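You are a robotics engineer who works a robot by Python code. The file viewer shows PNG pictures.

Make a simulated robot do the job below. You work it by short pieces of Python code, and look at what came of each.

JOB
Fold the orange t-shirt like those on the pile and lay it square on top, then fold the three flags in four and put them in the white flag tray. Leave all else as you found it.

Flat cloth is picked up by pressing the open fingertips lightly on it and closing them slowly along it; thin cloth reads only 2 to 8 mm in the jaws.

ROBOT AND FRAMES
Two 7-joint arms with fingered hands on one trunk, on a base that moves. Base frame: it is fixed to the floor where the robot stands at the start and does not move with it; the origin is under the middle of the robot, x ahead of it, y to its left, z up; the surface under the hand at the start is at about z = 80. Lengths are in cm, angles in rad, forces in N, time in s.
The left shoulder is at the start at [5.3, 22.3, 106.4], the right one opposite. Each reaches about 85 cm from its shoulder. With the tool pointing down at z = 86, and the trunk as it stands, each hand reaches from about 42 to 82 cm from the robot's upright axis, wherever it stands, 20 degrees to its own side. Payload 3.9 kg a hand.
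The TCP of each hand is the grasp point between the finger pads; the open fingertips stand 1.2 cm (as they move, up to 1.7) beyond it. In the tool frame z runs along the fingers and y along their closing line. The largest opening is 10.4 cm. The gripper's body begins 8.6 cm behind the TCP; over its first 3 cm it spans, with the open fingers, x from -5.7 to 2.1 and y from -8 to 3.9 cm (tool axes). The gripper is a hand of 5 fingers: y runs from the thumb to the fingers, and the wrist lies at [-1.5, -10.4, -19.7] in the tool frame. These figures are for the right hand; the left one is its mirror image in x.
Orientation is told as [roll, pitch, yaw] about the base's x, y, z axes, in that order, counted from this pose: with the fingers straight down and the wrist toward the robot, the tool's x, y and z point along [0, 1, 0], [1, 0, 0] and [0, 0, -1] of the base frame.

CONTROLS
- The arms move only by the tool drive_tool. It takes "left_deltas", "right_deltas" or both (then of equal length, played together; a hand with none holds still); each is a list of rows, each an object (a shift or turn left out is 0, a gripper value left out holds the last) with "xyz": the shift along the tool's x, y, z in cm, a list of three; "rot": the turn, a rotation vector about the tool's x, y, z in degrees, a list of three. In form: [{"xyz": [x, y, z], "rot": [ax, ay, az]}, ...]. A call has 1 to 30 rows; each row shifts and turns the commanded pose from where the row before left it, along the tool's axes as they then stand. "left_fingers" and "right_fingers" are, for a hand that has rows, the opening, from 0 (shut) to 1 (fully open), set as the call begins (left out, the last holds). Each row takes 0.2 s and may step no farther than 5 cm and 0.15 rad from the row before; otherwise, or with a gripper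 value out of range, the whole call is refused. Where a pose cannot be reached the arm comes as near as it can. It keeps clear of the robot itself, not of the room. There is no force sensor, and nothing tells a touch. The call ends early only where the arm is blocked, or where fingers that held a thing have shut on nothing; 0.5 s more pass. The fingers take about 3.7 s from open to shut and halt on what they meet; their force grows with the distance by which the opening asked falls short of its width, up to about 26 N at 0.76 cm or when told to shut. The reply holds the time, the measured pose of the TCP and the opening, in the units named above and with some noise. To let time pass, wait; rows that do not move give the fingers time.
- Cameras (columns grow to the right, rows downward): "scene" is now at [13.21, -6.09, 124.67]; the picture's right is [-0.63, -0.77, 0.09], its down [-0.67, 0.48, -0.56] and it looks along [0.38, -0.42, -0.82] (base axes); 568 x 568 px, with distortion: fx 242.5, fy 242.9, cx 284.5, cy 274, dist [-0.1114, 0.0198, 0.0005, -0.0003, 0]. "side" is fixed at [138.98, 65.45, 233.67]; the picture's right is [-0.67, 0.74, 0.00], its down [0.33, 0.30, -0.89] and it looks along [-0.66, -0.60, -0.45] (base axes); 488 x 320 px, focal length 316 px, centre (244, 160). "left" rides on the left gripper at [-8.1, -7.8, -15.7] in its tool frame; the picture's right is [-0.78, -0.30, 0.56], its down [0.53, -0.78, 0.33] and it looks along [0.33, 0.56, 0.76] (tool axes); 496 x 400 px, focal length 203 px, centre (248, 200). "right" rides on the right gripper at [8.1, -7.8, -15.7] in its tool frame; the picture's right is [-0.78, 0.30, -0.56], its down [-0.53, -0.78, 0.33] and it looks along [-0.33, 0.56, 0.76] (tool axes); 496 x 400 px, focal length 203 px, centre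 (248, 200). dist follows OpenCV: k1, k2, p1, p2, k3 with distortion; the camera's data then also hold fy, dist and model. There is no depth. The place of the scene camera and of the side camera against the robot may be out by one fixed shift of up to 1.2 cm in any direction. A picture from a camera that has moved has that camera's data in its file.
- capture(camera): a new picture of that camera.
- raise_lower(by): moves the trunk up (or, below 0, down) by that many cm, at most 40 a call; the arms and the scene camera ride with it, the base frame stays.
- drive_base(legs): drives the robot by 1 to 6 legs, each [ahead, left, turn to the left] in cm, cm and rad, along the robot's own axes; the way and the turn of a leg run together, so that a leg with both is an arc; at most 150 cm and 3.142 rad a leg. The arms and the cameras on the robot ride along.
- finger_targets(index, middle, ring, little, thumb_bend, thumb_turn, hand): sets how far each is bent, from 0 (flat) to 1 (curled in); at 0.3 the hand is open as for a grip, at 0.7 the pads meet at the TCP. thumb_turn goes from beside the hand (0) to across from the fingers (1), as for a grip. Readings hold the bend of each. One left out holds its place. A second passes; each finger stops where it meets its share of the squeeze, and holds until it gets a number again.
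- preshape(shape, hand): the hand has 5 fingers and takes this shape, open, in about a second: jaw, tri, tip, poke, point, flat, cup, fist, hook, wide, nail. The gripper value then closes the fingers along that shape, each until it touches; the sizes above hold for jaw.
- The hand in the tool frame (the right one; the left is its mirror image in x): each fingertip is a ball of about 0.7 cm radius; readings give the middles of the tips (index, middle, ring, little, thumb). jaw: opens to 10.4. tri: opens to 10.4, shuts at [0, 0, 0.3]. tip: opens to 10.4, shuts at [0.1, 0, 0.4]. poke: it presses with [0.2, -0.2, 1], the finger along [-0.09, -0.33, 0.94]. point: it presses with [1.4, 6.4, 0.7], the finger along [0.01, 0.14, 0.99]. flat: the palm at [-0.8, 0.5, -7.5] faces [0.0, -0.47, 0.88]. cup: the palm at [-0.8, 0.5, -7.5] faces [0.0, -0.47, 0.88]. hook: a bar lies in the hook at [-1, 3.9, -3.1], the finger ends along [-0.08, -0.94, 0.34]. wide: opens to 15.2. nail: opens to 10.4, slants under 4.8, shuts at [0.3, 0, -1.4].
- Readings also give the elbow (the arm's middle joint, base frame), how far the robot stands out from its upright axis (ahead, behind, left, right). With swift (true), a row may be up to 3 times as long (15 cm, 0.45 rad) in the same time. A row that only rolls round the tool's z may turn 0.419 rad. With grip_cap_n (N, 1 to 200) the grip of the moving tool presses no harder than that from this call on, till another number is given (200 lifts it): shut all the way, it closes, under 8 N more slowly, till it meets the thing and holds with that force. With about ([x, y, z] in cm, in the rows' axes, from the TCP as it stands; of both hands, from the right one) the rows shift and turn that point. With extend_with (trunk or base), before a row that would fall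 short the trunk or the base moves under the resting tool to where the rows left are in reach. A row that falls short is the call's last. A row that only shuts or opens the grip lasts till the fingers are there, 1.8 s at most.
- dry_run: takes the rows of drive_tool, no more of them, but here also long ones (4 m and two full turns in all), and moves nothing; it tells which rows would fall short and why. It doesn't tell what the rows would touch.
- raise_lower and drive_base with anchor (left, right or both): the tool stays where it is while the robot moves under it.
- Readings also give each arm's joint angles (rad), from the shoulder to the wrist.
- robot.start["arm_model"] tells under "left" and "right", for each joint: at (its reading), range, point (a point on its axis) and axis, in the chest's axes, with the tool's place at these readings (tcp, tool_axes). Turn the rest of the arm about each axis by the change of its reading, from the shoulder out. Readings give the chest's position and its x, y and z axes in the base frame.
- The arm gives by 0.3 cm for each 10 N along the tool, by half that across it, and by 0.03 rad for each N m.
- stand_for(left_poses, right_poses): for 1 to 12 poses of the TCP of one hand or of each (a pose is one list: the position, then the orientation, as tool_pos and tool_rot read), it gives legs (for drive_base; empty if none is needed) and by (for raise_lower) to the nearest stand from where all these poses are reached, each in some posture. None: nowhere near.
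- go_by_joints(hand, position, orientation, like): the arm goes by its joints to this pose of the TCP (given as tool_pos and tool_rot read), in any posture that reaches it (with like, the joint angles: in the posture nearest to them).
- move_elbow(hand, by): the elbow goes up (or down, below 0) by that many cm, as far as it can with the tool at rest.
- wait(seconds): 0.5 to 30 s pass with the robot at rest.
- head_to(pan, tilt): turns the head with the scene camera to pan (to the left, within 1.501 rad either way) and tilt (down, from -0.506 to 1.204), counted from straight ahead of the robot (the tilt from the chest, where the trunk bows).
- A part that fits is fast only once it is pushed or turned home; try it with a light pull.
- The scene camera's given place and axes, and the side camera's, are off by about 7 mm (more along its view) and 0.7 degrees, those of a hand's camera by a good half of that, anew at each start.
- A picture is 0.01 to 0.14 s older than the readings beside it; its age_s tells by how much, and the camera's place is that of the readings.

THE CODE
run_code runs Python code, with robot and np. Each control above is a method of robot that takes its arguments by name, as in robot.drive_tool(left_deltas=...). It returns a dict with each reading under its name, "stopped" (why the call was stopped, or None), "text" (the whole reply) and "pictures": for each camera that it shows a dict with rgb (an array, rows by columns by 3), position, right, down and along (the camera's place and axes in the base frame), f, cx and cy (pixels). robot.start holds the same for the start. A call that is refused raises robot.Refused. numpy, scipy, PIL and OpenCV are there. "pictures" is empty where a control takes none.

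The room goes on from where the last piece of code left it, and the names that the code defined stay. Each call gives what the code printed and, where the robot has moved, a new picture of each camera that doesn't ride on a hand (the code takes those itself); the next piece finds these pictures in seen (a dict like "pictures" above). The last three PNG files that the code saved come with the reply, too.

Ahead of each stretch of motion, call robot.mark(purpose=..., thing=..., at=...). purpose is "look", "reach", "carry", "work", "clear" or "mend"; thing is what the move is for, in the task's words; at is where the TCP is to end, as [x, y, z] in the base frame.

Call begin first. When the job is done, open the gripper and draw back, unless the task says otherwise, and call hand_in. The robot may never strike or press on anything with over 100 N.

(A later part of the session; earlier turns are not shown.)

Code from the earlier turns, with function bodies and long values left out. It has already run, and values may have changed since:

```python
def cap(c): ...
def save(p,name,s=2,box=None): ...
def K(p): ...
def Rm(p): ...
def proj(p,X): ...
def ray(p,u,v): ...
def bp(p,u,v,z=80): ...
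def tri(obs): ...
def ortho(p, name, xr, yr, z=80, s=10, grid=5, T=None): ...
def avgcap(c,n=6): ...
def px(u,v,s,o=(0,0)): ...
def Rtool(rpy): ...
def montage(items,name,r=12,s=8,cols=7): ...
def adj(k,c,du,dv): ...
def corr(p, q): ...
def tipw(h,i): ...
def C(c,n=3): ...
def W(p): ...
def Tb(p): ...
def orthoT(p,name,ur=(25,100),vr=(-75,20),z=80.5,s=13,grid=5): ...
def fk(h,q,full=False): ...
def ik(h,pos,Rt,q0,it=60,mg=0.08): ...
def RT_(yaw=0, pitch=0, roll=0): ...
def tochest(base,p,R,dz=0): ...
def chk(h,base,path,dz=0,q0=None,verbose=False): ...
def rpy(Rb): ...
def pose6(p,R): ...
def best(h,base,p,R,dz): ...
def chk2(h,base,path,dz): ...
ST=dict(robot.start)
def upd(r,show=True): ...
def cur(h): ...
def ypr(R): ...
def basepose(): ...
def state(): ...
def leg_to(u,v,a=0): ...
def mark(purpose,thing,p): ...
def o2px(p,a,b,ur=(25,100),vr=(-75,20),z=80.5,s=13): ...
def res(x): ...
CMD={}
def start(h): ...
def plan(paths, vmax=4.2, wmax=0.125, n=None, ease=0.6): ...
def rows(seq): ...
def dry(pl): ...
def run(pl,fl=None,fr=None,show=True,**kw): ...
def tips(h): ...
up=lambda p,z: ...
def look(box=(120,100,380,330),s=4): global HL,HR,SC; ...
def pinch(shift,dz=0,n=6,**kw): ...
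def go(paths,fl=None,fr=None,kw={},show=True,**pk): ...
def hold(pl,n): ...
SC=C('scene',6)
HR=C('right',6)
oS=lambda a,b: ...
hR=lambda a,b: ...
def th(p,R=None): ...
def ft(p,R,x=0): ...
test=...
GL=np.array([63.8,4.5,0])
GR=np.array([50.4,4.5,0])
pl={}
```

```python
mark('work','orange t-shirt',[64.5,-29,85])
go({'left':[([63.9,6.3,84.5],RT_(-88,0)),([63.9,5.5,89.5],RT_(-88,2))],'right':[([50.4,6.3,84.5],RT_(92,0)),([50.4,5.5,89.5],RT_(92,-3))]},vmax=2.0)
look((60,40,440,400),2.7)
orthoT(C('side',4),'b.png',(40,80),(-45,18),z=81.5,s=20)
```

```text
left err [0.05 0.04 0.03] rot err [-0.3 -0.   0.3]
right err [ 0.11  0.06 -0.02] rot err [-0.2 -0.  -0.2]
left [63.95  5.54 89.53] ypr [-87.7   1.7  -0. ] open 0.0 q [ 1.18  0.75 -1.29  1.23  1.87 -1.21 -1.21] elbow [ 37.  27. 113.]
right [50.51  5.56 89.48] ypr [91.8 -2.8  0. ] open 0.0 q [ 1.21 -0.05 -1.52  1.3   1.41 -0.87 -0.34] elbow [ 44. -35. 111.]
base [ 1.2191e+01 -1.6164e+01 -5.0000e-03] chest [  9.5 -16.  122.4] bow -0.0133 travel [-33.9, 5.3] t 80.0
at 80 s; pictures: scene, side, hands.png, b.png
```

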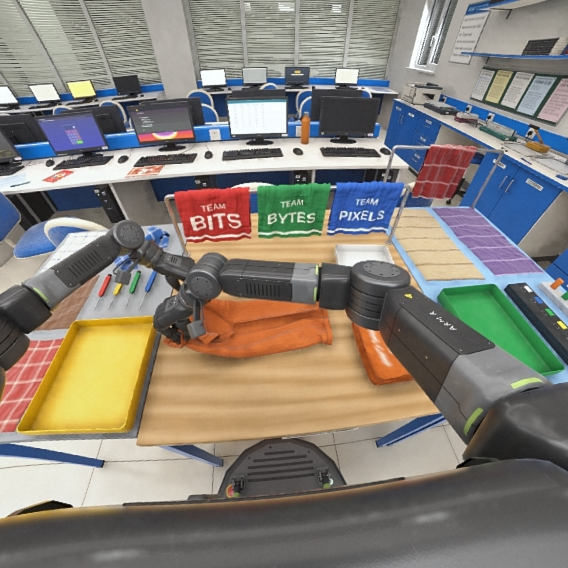

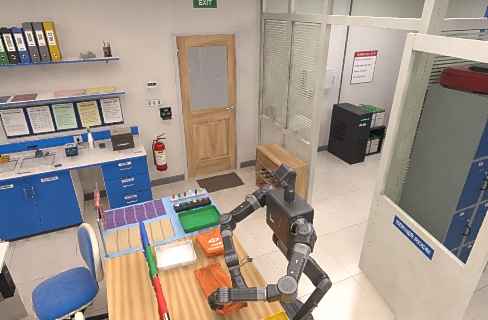

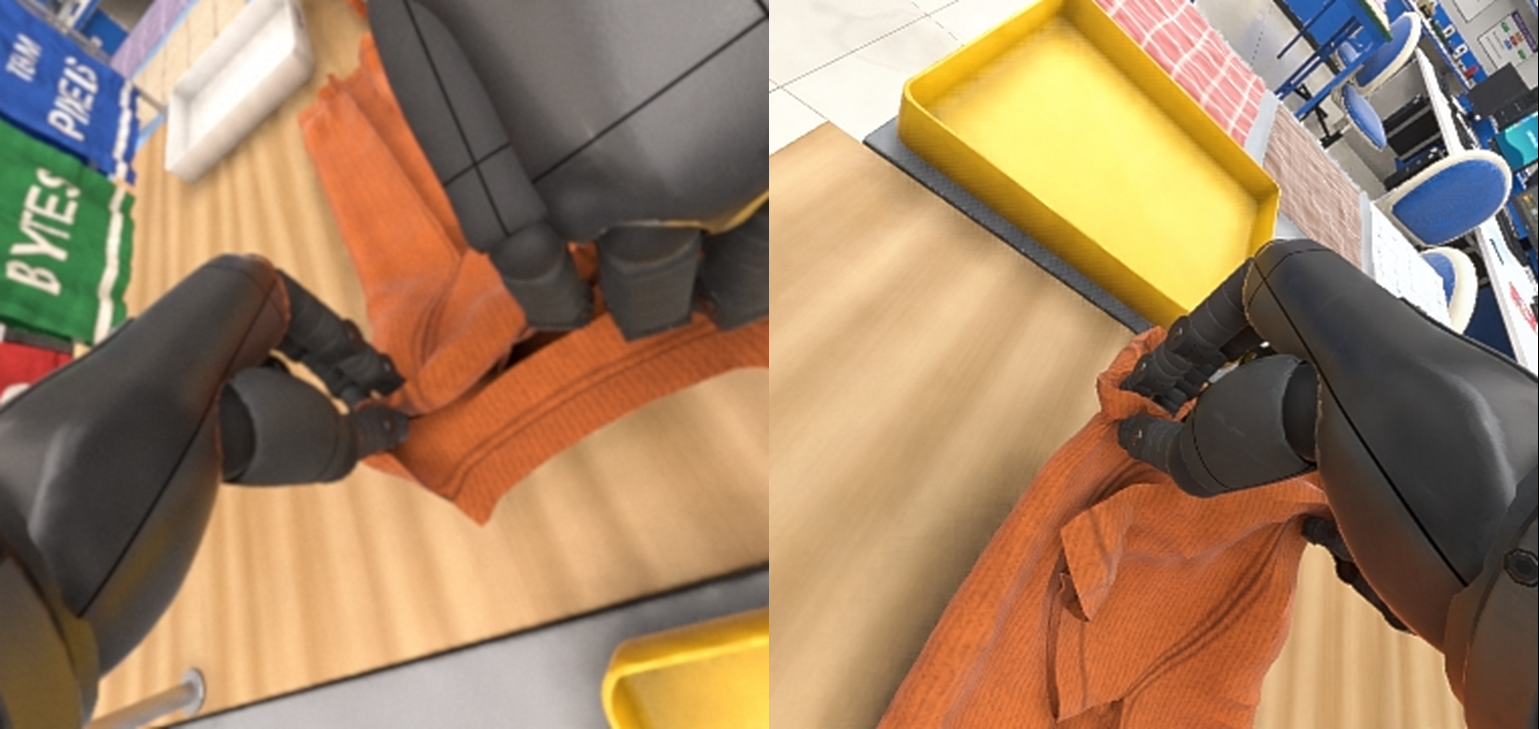

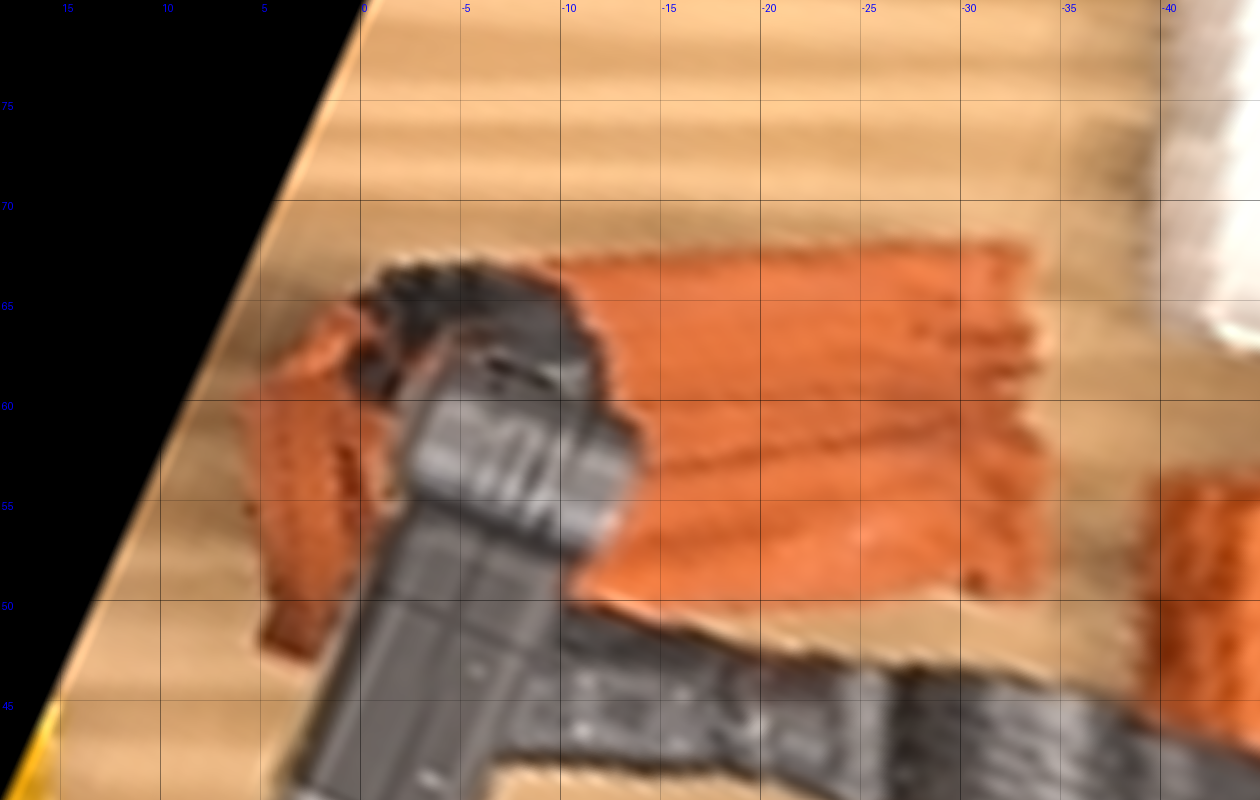

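```python
def both(du,v,z,pl_,pr_): return ([63.9+du,v,z],RT_(-88,pl_)),([50.4+du,v,z],RT_(92,pr_))
ws=[both(0.3,-1.5,95,4,-6),both(0.7,-10,98.3,8,-12),both(1.1,-19.5,94.5,12,-18),both(1.4,-27,87.8,15,-24)]
go({'left':[a for a,b in ws],'right':[b for a,b in ws]},vmax=2.6)
look((60,40,440,400),2.7)
orthoT(SC,'a.png',(40,80),(-45,18),z=81.5,s=20);orthoT(C('side',4),'b.png',(40,80),(-45,18),z=81.5,s=20)
```

```text
left err [ 0.03 -0.18  0.05] rot err [-0.2 -0.1  0.1]
right err [ 0.1  -0.    0.03] rot err [ 0.   0.  -0.2]
left [ 65.33 -27.18  87.85] ypr [-87.8  14.8   0.1] open 0.0 q [ 1.32 -0.17 -1.49  0.62  1.6  -1.15 -0.81] elbow [ 44.  -2. 114.]
right [ 51.9  -27.    87.83] ypr [ 91.8 -24.    0. ] open 0.0 q [ 0.79  0.85 -1.1   1.64  2.1  -0.93 -1.34] elbow [ 30. -62. 107.]
base [ 1.2191e+01 -1.6164e+01 -5.0000e-03] chest [  9.5 -16.5 122.4] bow -0.0134 travel [-33.9, 5.3] t 84.6
at 85 s; pictures: scene, side, hands.png, a.png, b.png
```

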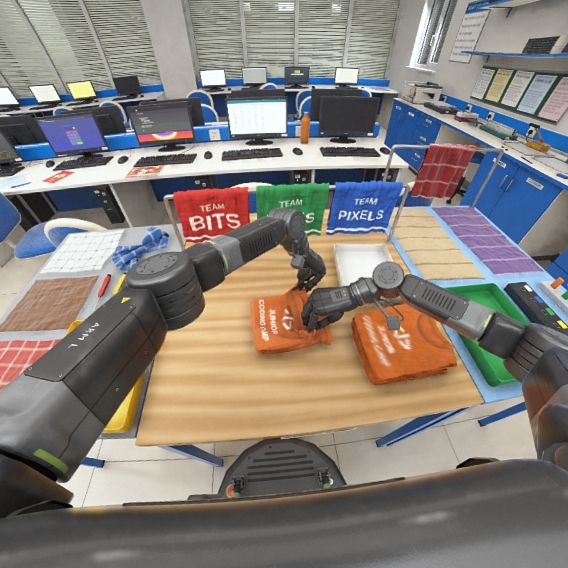

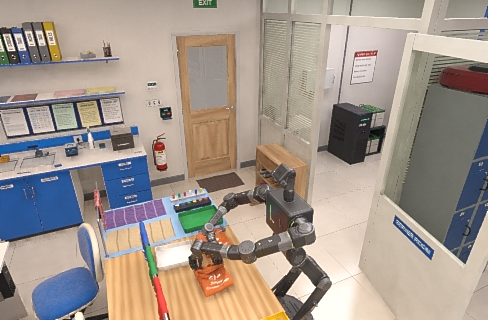

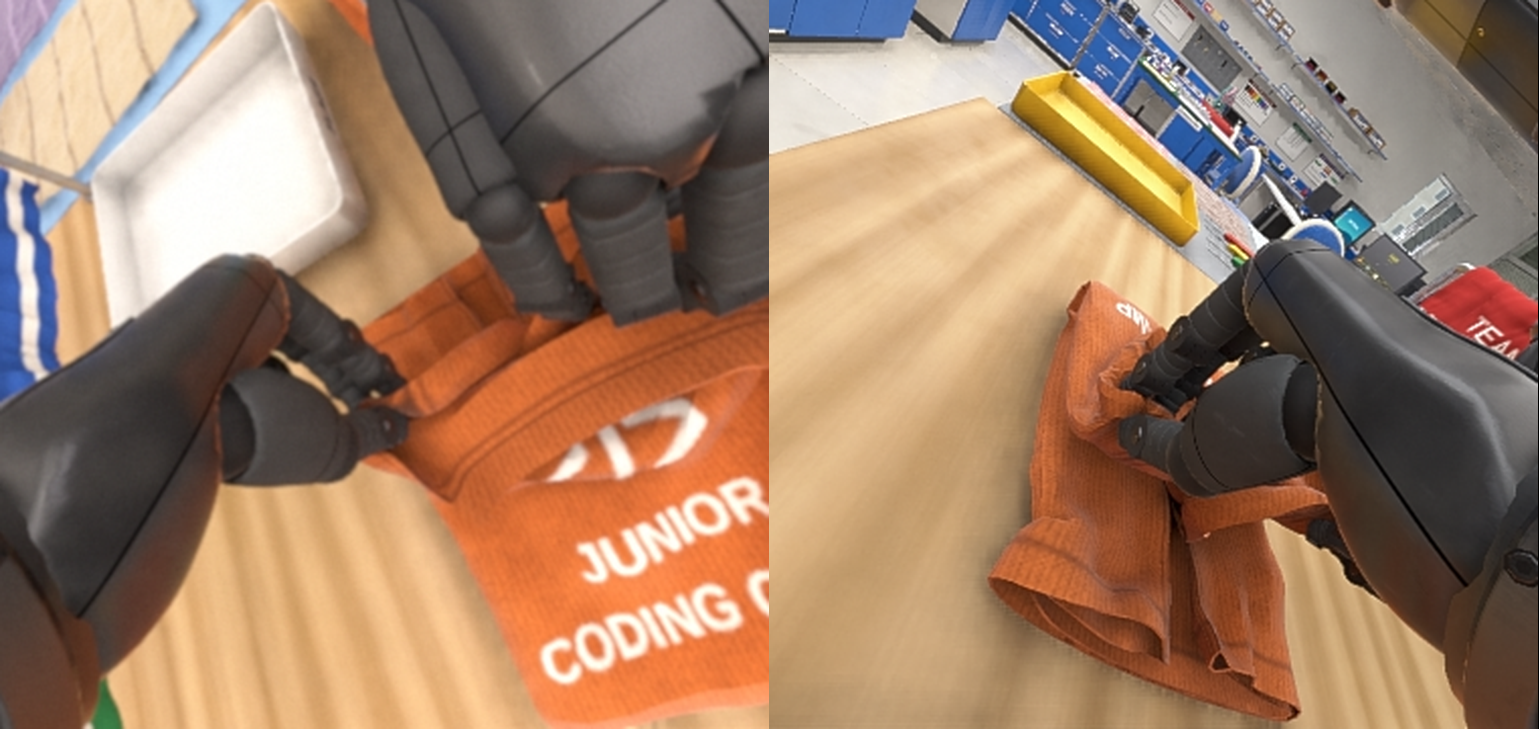

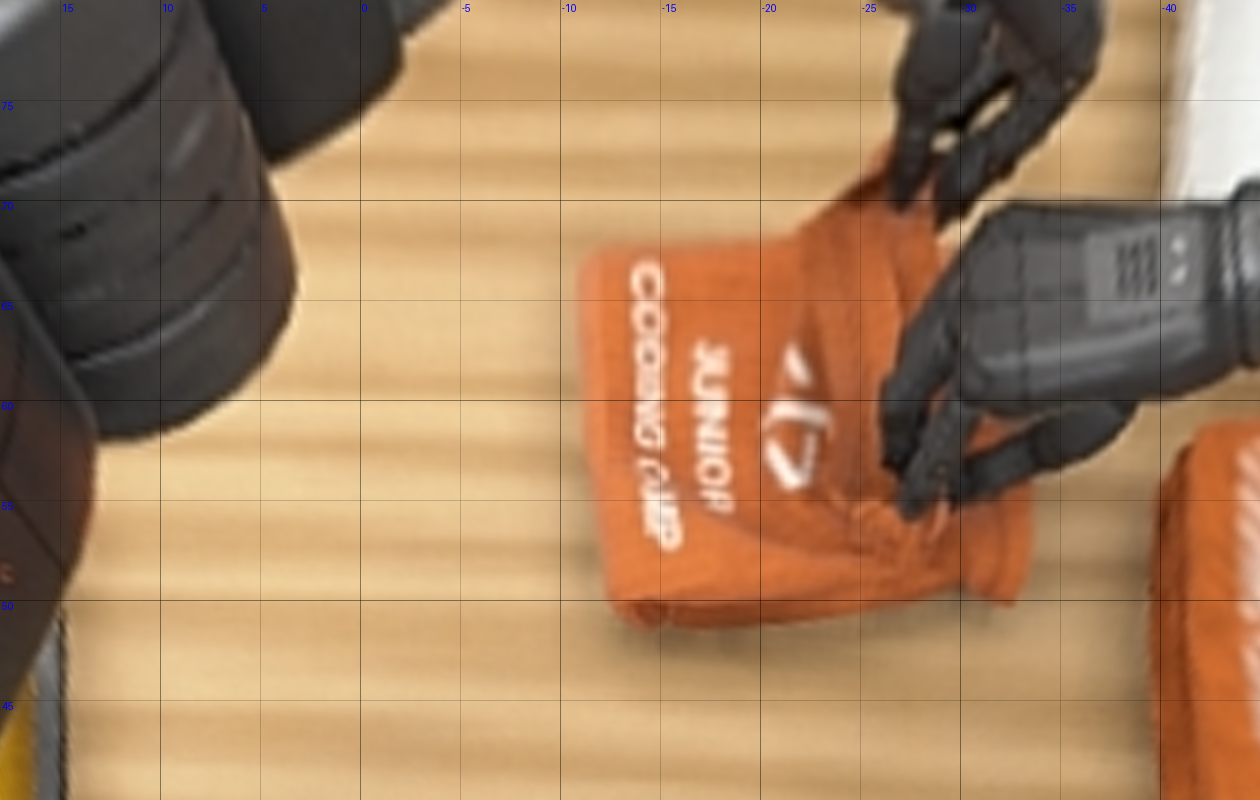

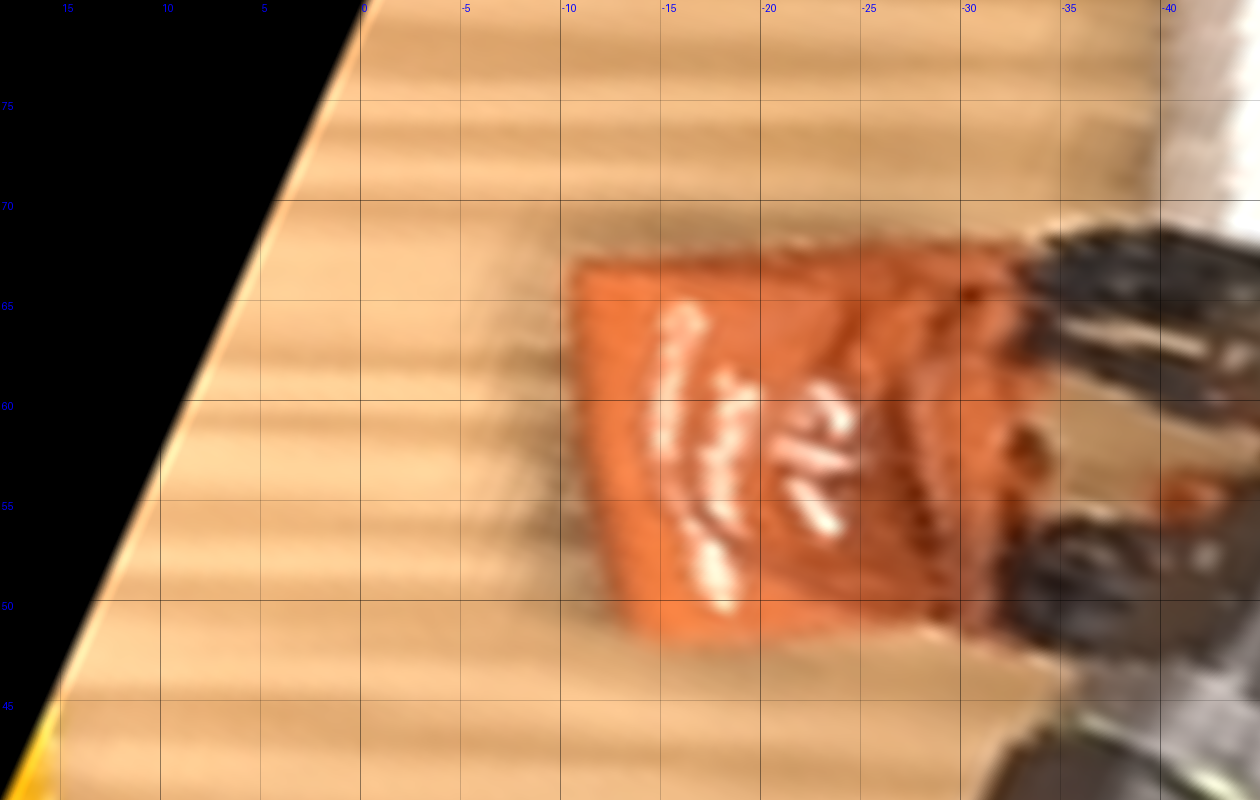

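```python
mark('work','orange t-shirt',[65.3,-27.5,85])
r=upd(robot.drive_base(legs=[[0,-14,0]],anchor='both')); print(r['text'].split('clock')[0])
CMD.clear()
go({'left':[([65.3,-27.8,85.4],RT_(-88,42))],'right':[([51.6,-26.3,85.4],RT_(92,-40))]},vmax=1.5,wmax=0.1)
look((60,40,440,400),2.7)
orthoT(SC,'a.png',(40,80),(-45,18),z=82,s=20);orthoT(C('side',4),'b.png',(40,80),(-45,18),z=82,s=20)
```

```text
left [ 65.41 -26.85  87.86] ypr [-87.7  14.7   0.1] open 0.0 q [ 1.31  0.26 -1.49  1.06  1.61 -1.16 -0.8 ] elbow [ 44.  -1. 114.]
right [ 51.83 -26.67  87.79] ypr [ 92.  -23.9  -0. ] open 0.0 q [ 0.9   0.56 -1.27  1.62  1.86 -0.73 -1.04] elbow [ 36. -68. 105.]
base [ 1.1875e+01 -3.0246e+01 -7.0000e-03] chest [  9.4 -30.1 122.5] bow -0.0133 travel [-33.9, 5.3] t 88.0

left err [-0.02 -0.04 -0.01] rot err [0.2 0.  0.1]
right err [-0.03 -0.03  0.02] rot err [ 0.1  0.1 -0.1]
left [ 65.28 -27.84  85.39] ypr [-87.9  42.2   0. ] open 0.0 q [ 1.34 -0.13 -1.69  0.63  1.44 -1.39 -0.74] elbow [ 45. -14. 115.]
right [ 51.57 -26.33  85.42] ypr [ 91.8 -40.1   0.1] open 0.0 q [ 0.63  0.5  -1.03  1.45  2.15 -0.83 -1.53] elbow [ 31. -67.  99.]
base [ 1.1885e+01 -3.0242e+01 -7.0000e-03] chest [  9.4 -30.2 122.5] bow -0.0131 travel [-33.9, 5.3] t 89.7
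at 91 s; pictures: scene, side, hands.png, a.png, b.png
```

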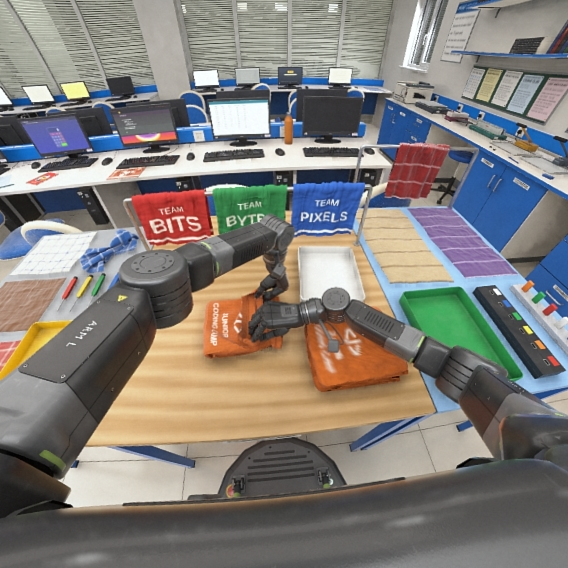

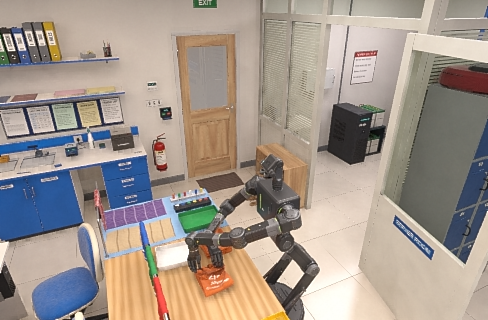

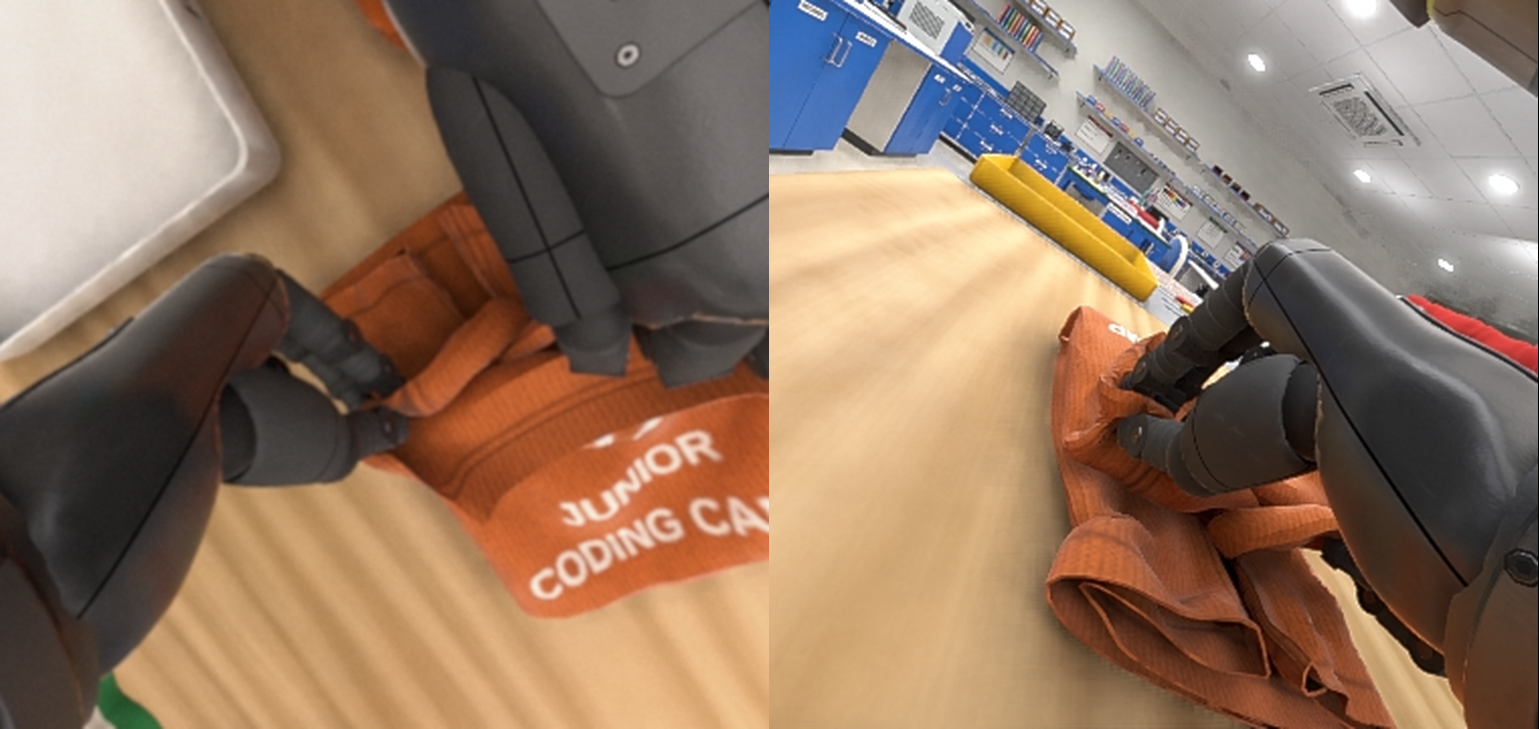

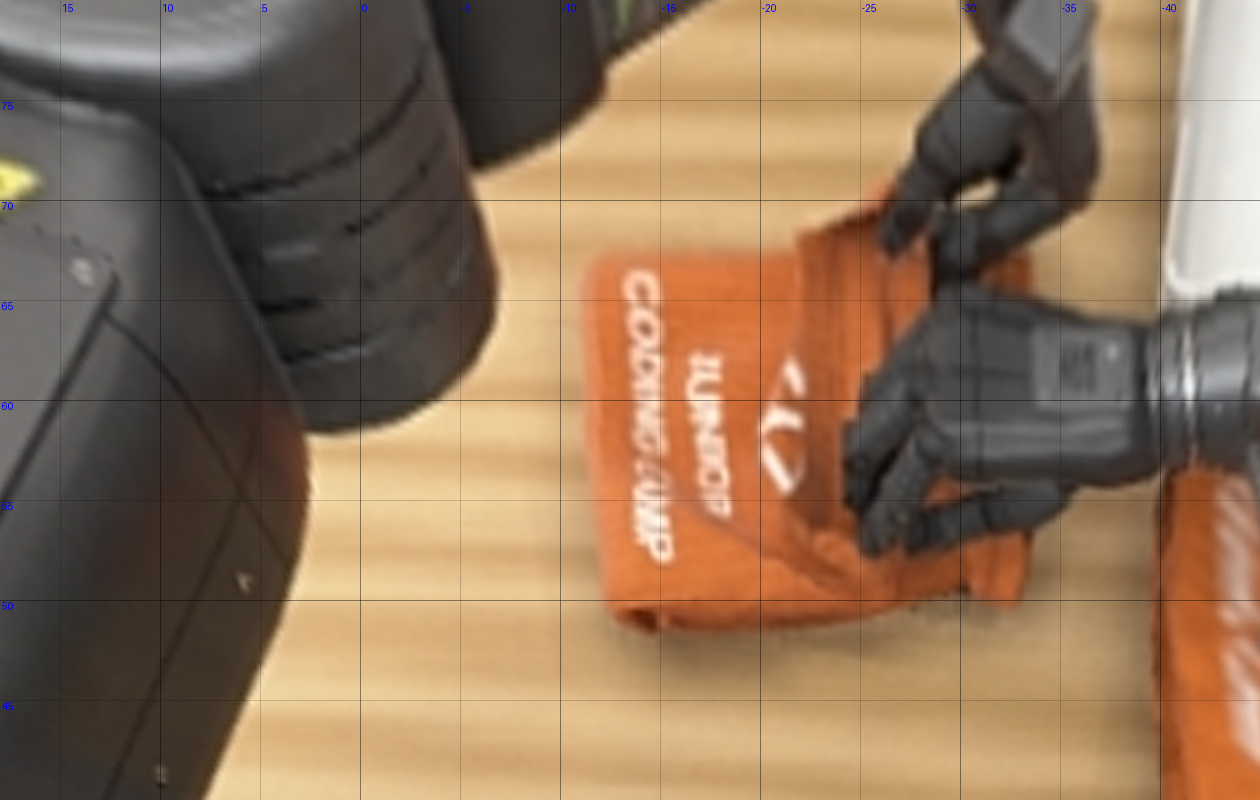

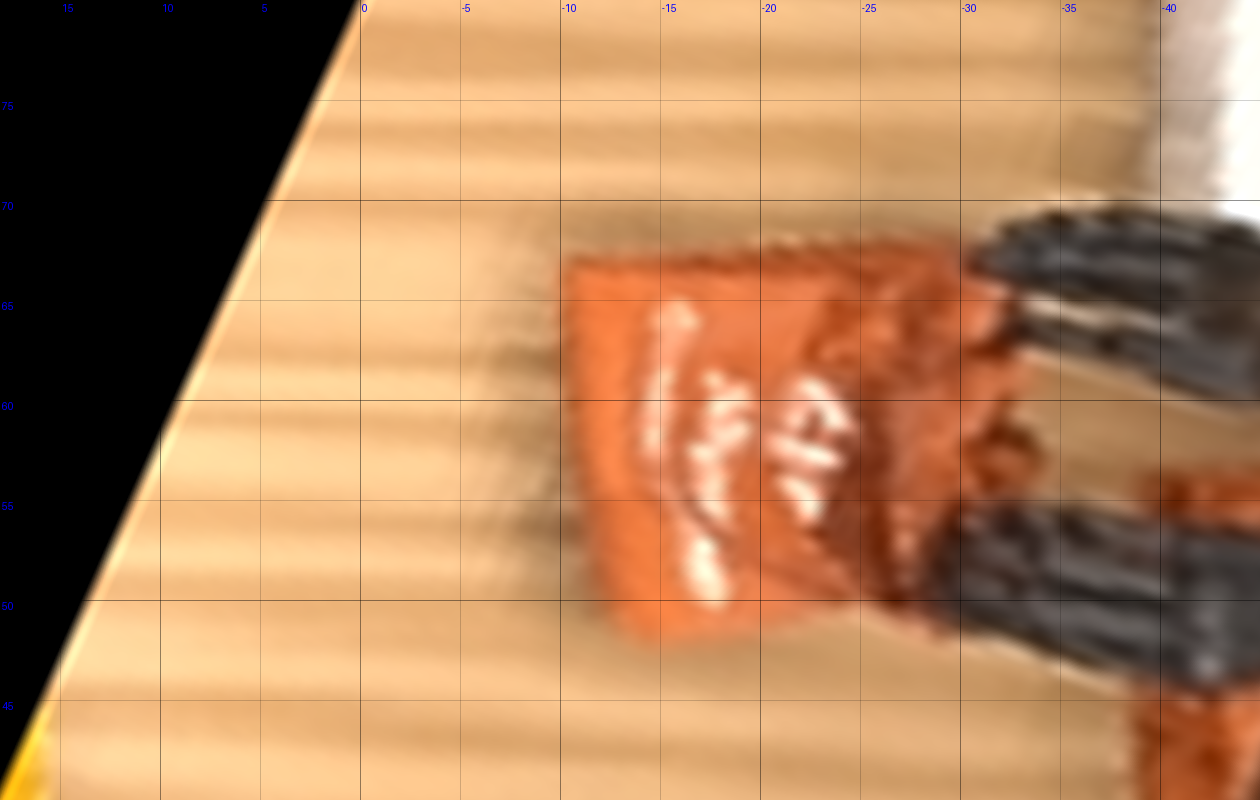

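```python
mark('clear','orange t-shirt',[65,-30,91.5])
pl=plan({'left':[([65.3,-29.8,87],RT_(-88,36)),([65,-30,92],RT_(-88,15))],'right':[([51.6,-28.5,87],RT_(92,-34)),([51.6,-29,92],RT_(92,-15))]},vmax=1.8,wmax=0.12)
dry(pl)
run(hold(pl,3),0.36,0.36)
look((60,40,440,400),2.7)
orthoT(SC,'a.png',(40,80),(-45,0),z=82.5,s=25);orthoT(C('side',4),'b.png',(40,80),(-45,0),z=82.5,s=25)
```

```text
6 rows: every row is in reach
left fingertips at the last pose, as now bent (base frame): [[46.3, -54.0, 91.3], [47.9, -54.7, 91.4], [49.6, -54.8, 92.0], [50.8, -55.8, 93.1], [47.4, -53.1, 91.8]]
right fingertips at the last pose, as now bent (base frame): [[34.8, -47.1, 91.6], [36.3, -47.8, 91.6], [37.7, -48.7, 91.9], [39.2, -49.3, 93.2], [34.9, -48.8, 91.3]]
left err [-0.    0.13  0.03] rot err [ 0.1  0.  -0.2]
right err [ 0.05 -0.06  0.  ] rot err [-0.1 -0.2 -0.1]
left [ 65.   -29.87  92.03] ypr [-88.2  15.1   0. ] open 3.59 q [ 1.35  0.21 -1.43  1.08  1.58 -1.25 -0.72] elbow [ 45.  -3. 115.]
right [ 51.65 -29.06  92.  ] ypr [ 92.  -14.9  -0.2] open 3.59 q [ 1.07  0.62 -1.33  1.75  1.72 -0.82 -0.75] elbow [ 37. -70. 109.]
base [ 1.1885e+01 -3.0242e+01 -7.0000e-03] chest [  9.5 -30.1 122.5] bow -0.0133 travel [-33.9, 5.3] t 94.5
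at 95 s; pictures: scene, side, hands.png, a.png, b.png
```

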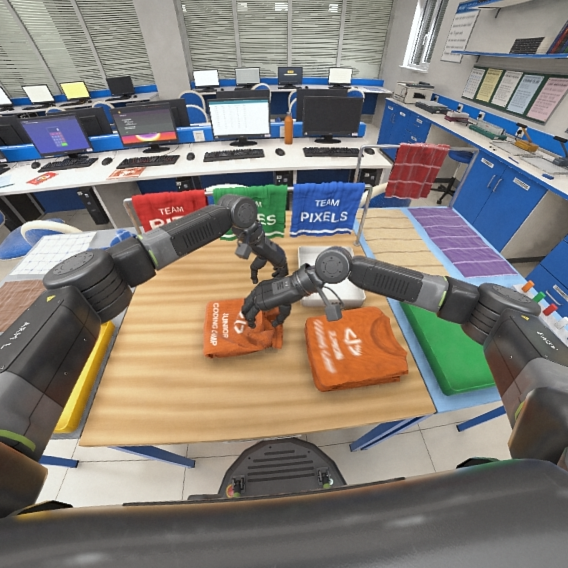

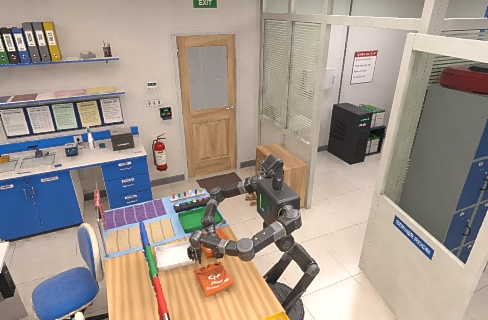

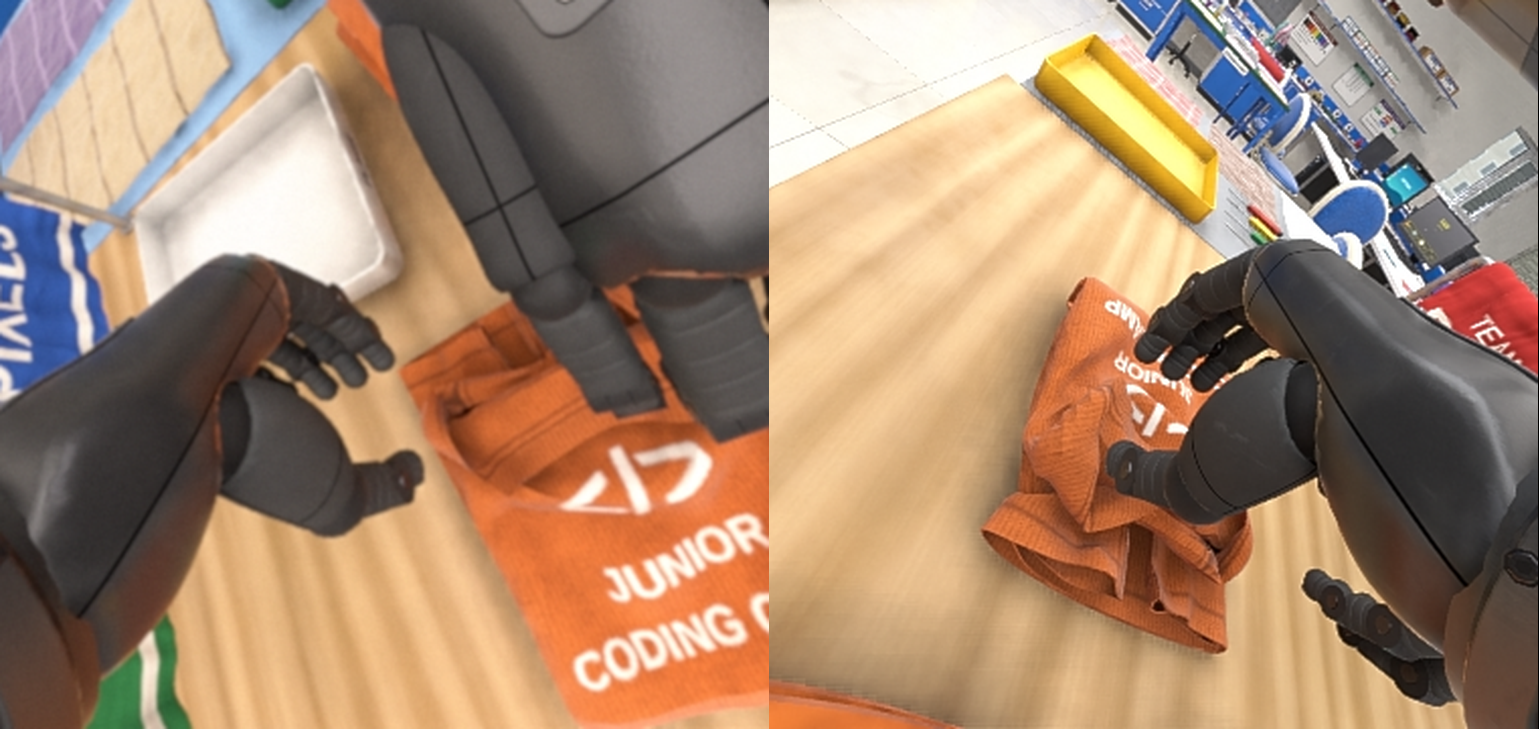

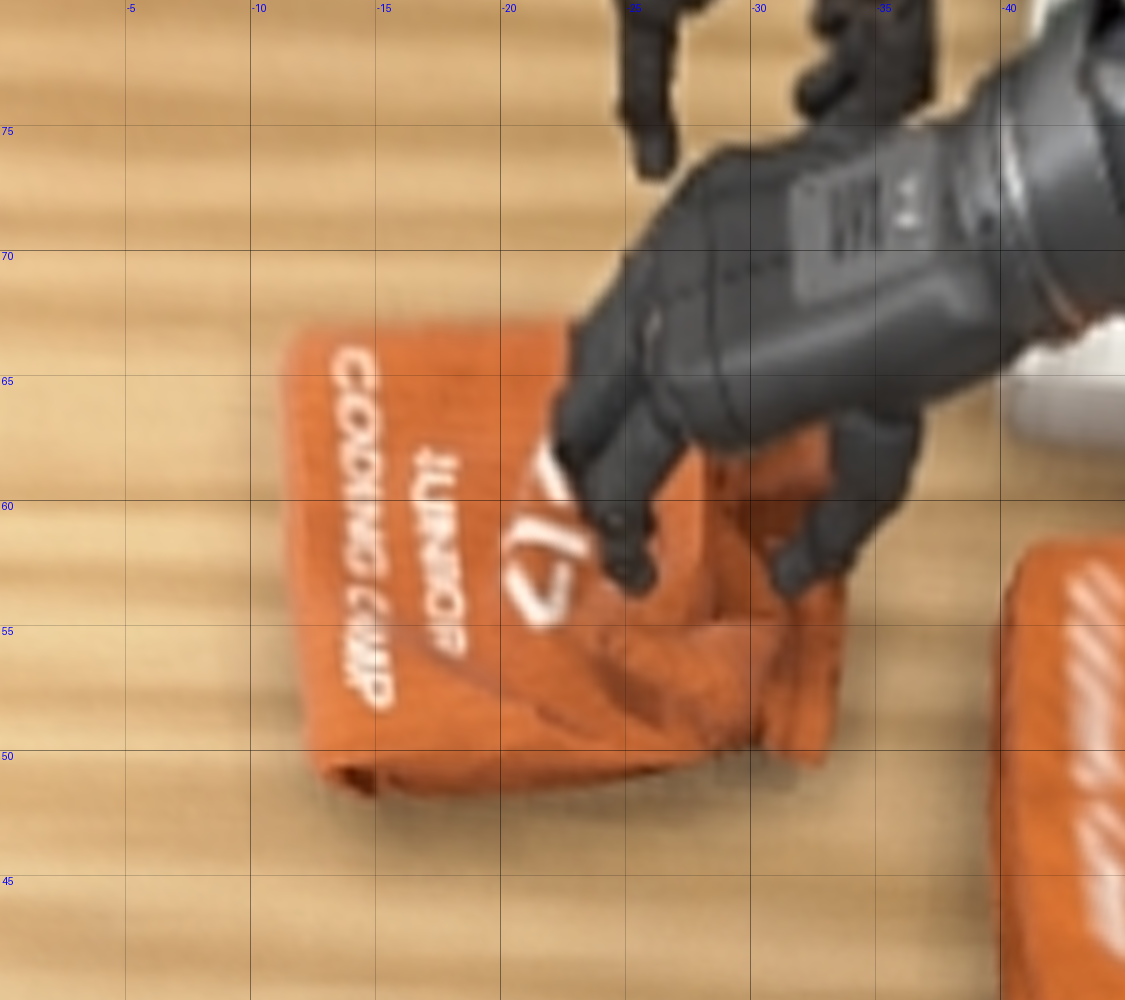

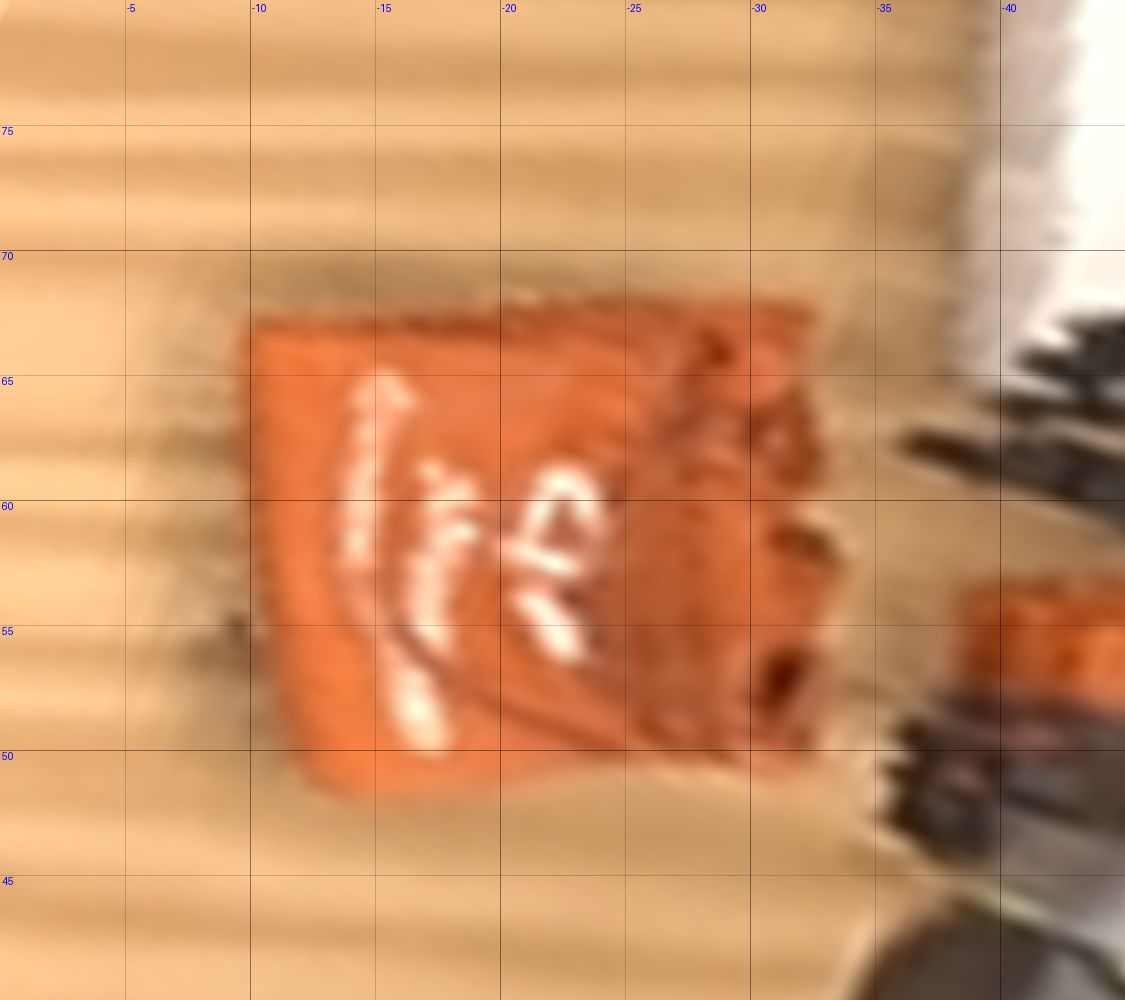

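```python
HL=C('left',6);HR=C('right',6)
save(HL,'a.png',6,(230,150,450,340)); save(HR,'b.png',6,(150,160,350,370))
print(Tb(HL['position']),Tb(HR['position']))
```

```text
[ 56.76277442 -27.11082605 108.70811627] [ 44.0521429  -40.70228186 104.69638296]
at 95 s; pictures: a.png, b.png
```

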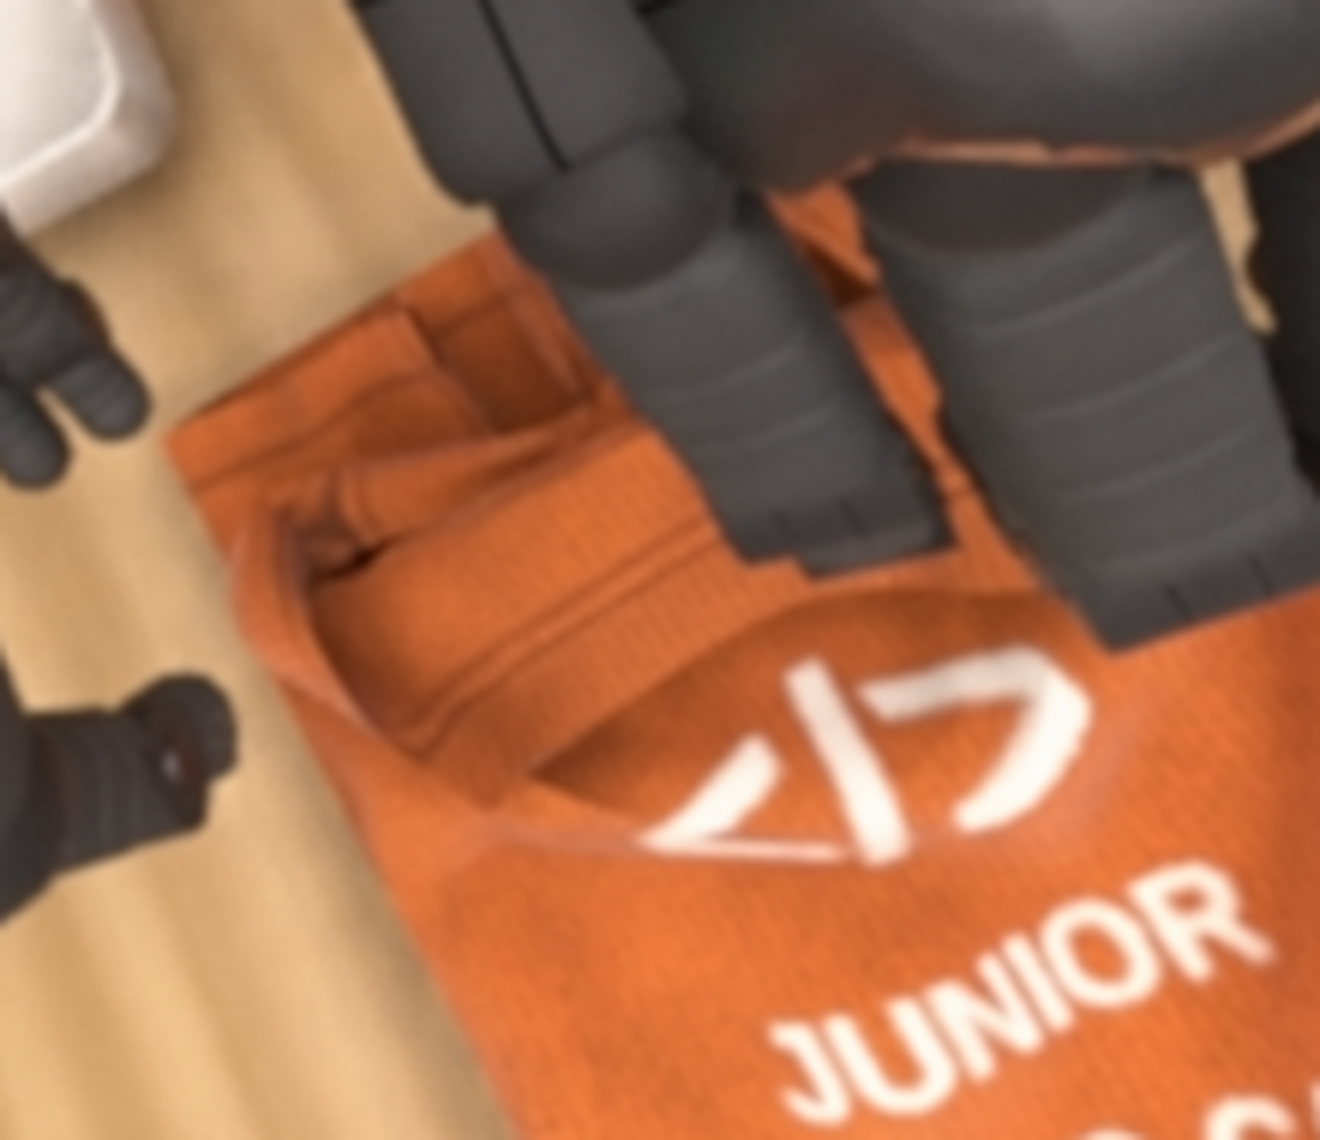

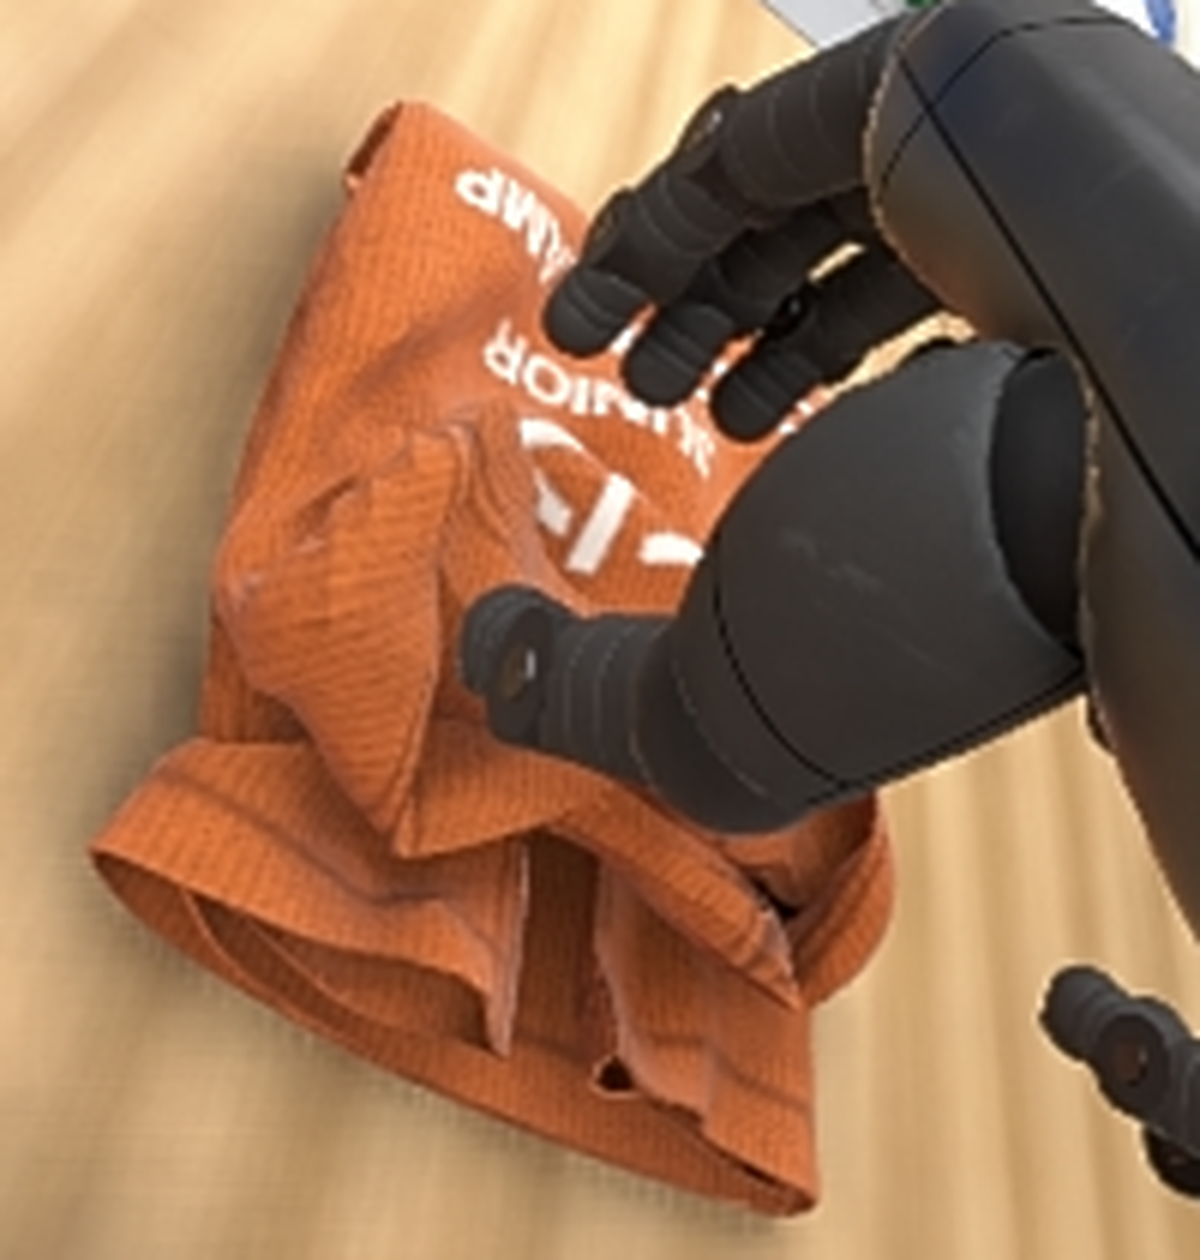

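```python
hl=lambda a,b:px(a,b,6,(230,150)); hr=lambda a,b:px(a,b,6,(150,160)); so=lambda a,b:o2px(SC,a,b,(40,80),(-45,0),82.5,25)
for nm,o in [('slash top',[(HL,*hl(805,660)),(HR,*hr(585,570)),(SC,*so(588,547))]),('slash bot',[(HL,*hl(885,860)),(HR,*hr(622,480)),(SC,*so(510,515))]),
 ('> tip',[(HL,*hl(1070,690)),(HR,*hr(522,428)),(SC,*so(545,622))]),('R',[(HL,*hl(1225,900)),(HR,*hr(495,350)),(SC,*so(443,652))]),
 ('far flap kink',[(HL,*hl(345,470)),(HR,*hr(800,1008))]),('near flap kink',[(HR,*hr(400,852)),(SC,*so(782,622))]),('near collar pt',[(HR,*hr(490,408)),(SC,*so(572,628))]),('near sh',[(HR,*hr(425,432)),(SC,*so(605,640))]),
 ('hem far',[(HL,*hl(163,440)),(HR,*hr(816,1208))]),('hem near',[(HR,*hr(90,850)),(SC,*so(825,765))])]:
    X,e=tri(o); print(nm,Tb(X).round(1),e)
for nm,a in [('band edge',hl(850,590)),('far collar pt',hl(490,810)),('hinge',hl(640,420))]: print(nm,[Tb(bp(HL,*a,z)).round(1)[:2] for z in (82.5,83.5,84.5,85.5)])
print([Tb(bp(HR,*hr(580,610),z)).round(1)[:2] for z in (82.5,83.5,84.5,85.5)])
```

```text
slash top [ 57.8 -23.6  82.9] [0.08, 0.09, 0.03]
slash bot [ 58.5 -20.5  83.3] [0.26, 0.27, 0.3]
> tip [ 54.5 -21.9  83.9] [0.07, 0.18, 0.24]
R [ 54.4 -17.7  81.6] [0.13, 0.13, 0.14]
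far flap kink [ 63.9 -30.9  84. ] [0.74, 0.74]
near flap kink [ 55.3 -31.3  82.2] [0.03, 0.03]
near collar pt [ 53.  -23.3  85.7] [0.04, 0.04]
near sh [ 52.  -24.7  85.7] [0.41, 0.41]
hem far [ 68.2 -33.6  80.8] [0.14, 0.14]
hem near [ 50.  -33.1  81.2] [0.04, 0.04]
band edge [array([ 56.5, -24.3]), array([ 56.5, -24.4]), array([ 56.5, -24.5]), array([ 56.5, -24.6])]
far collar pt [array([ 64.4, -23.2]), array([ 64.1, -23.3]), array([ 63.8, -23.5]), array([ 63.5, -23.6])]
hinge [array([ 58. , -28.6]), array([ 58. , -28.6]), array([ 57.9, -28.5]), array([ 57.9, -28.4])]
[array([ 58.2, -24.5]), array([ 57.6, -25.2]), array([ 57. , -25.9]), array([ 56.3, -26.6])]
at 95 s; pictures: none, as the robot has not moved
```

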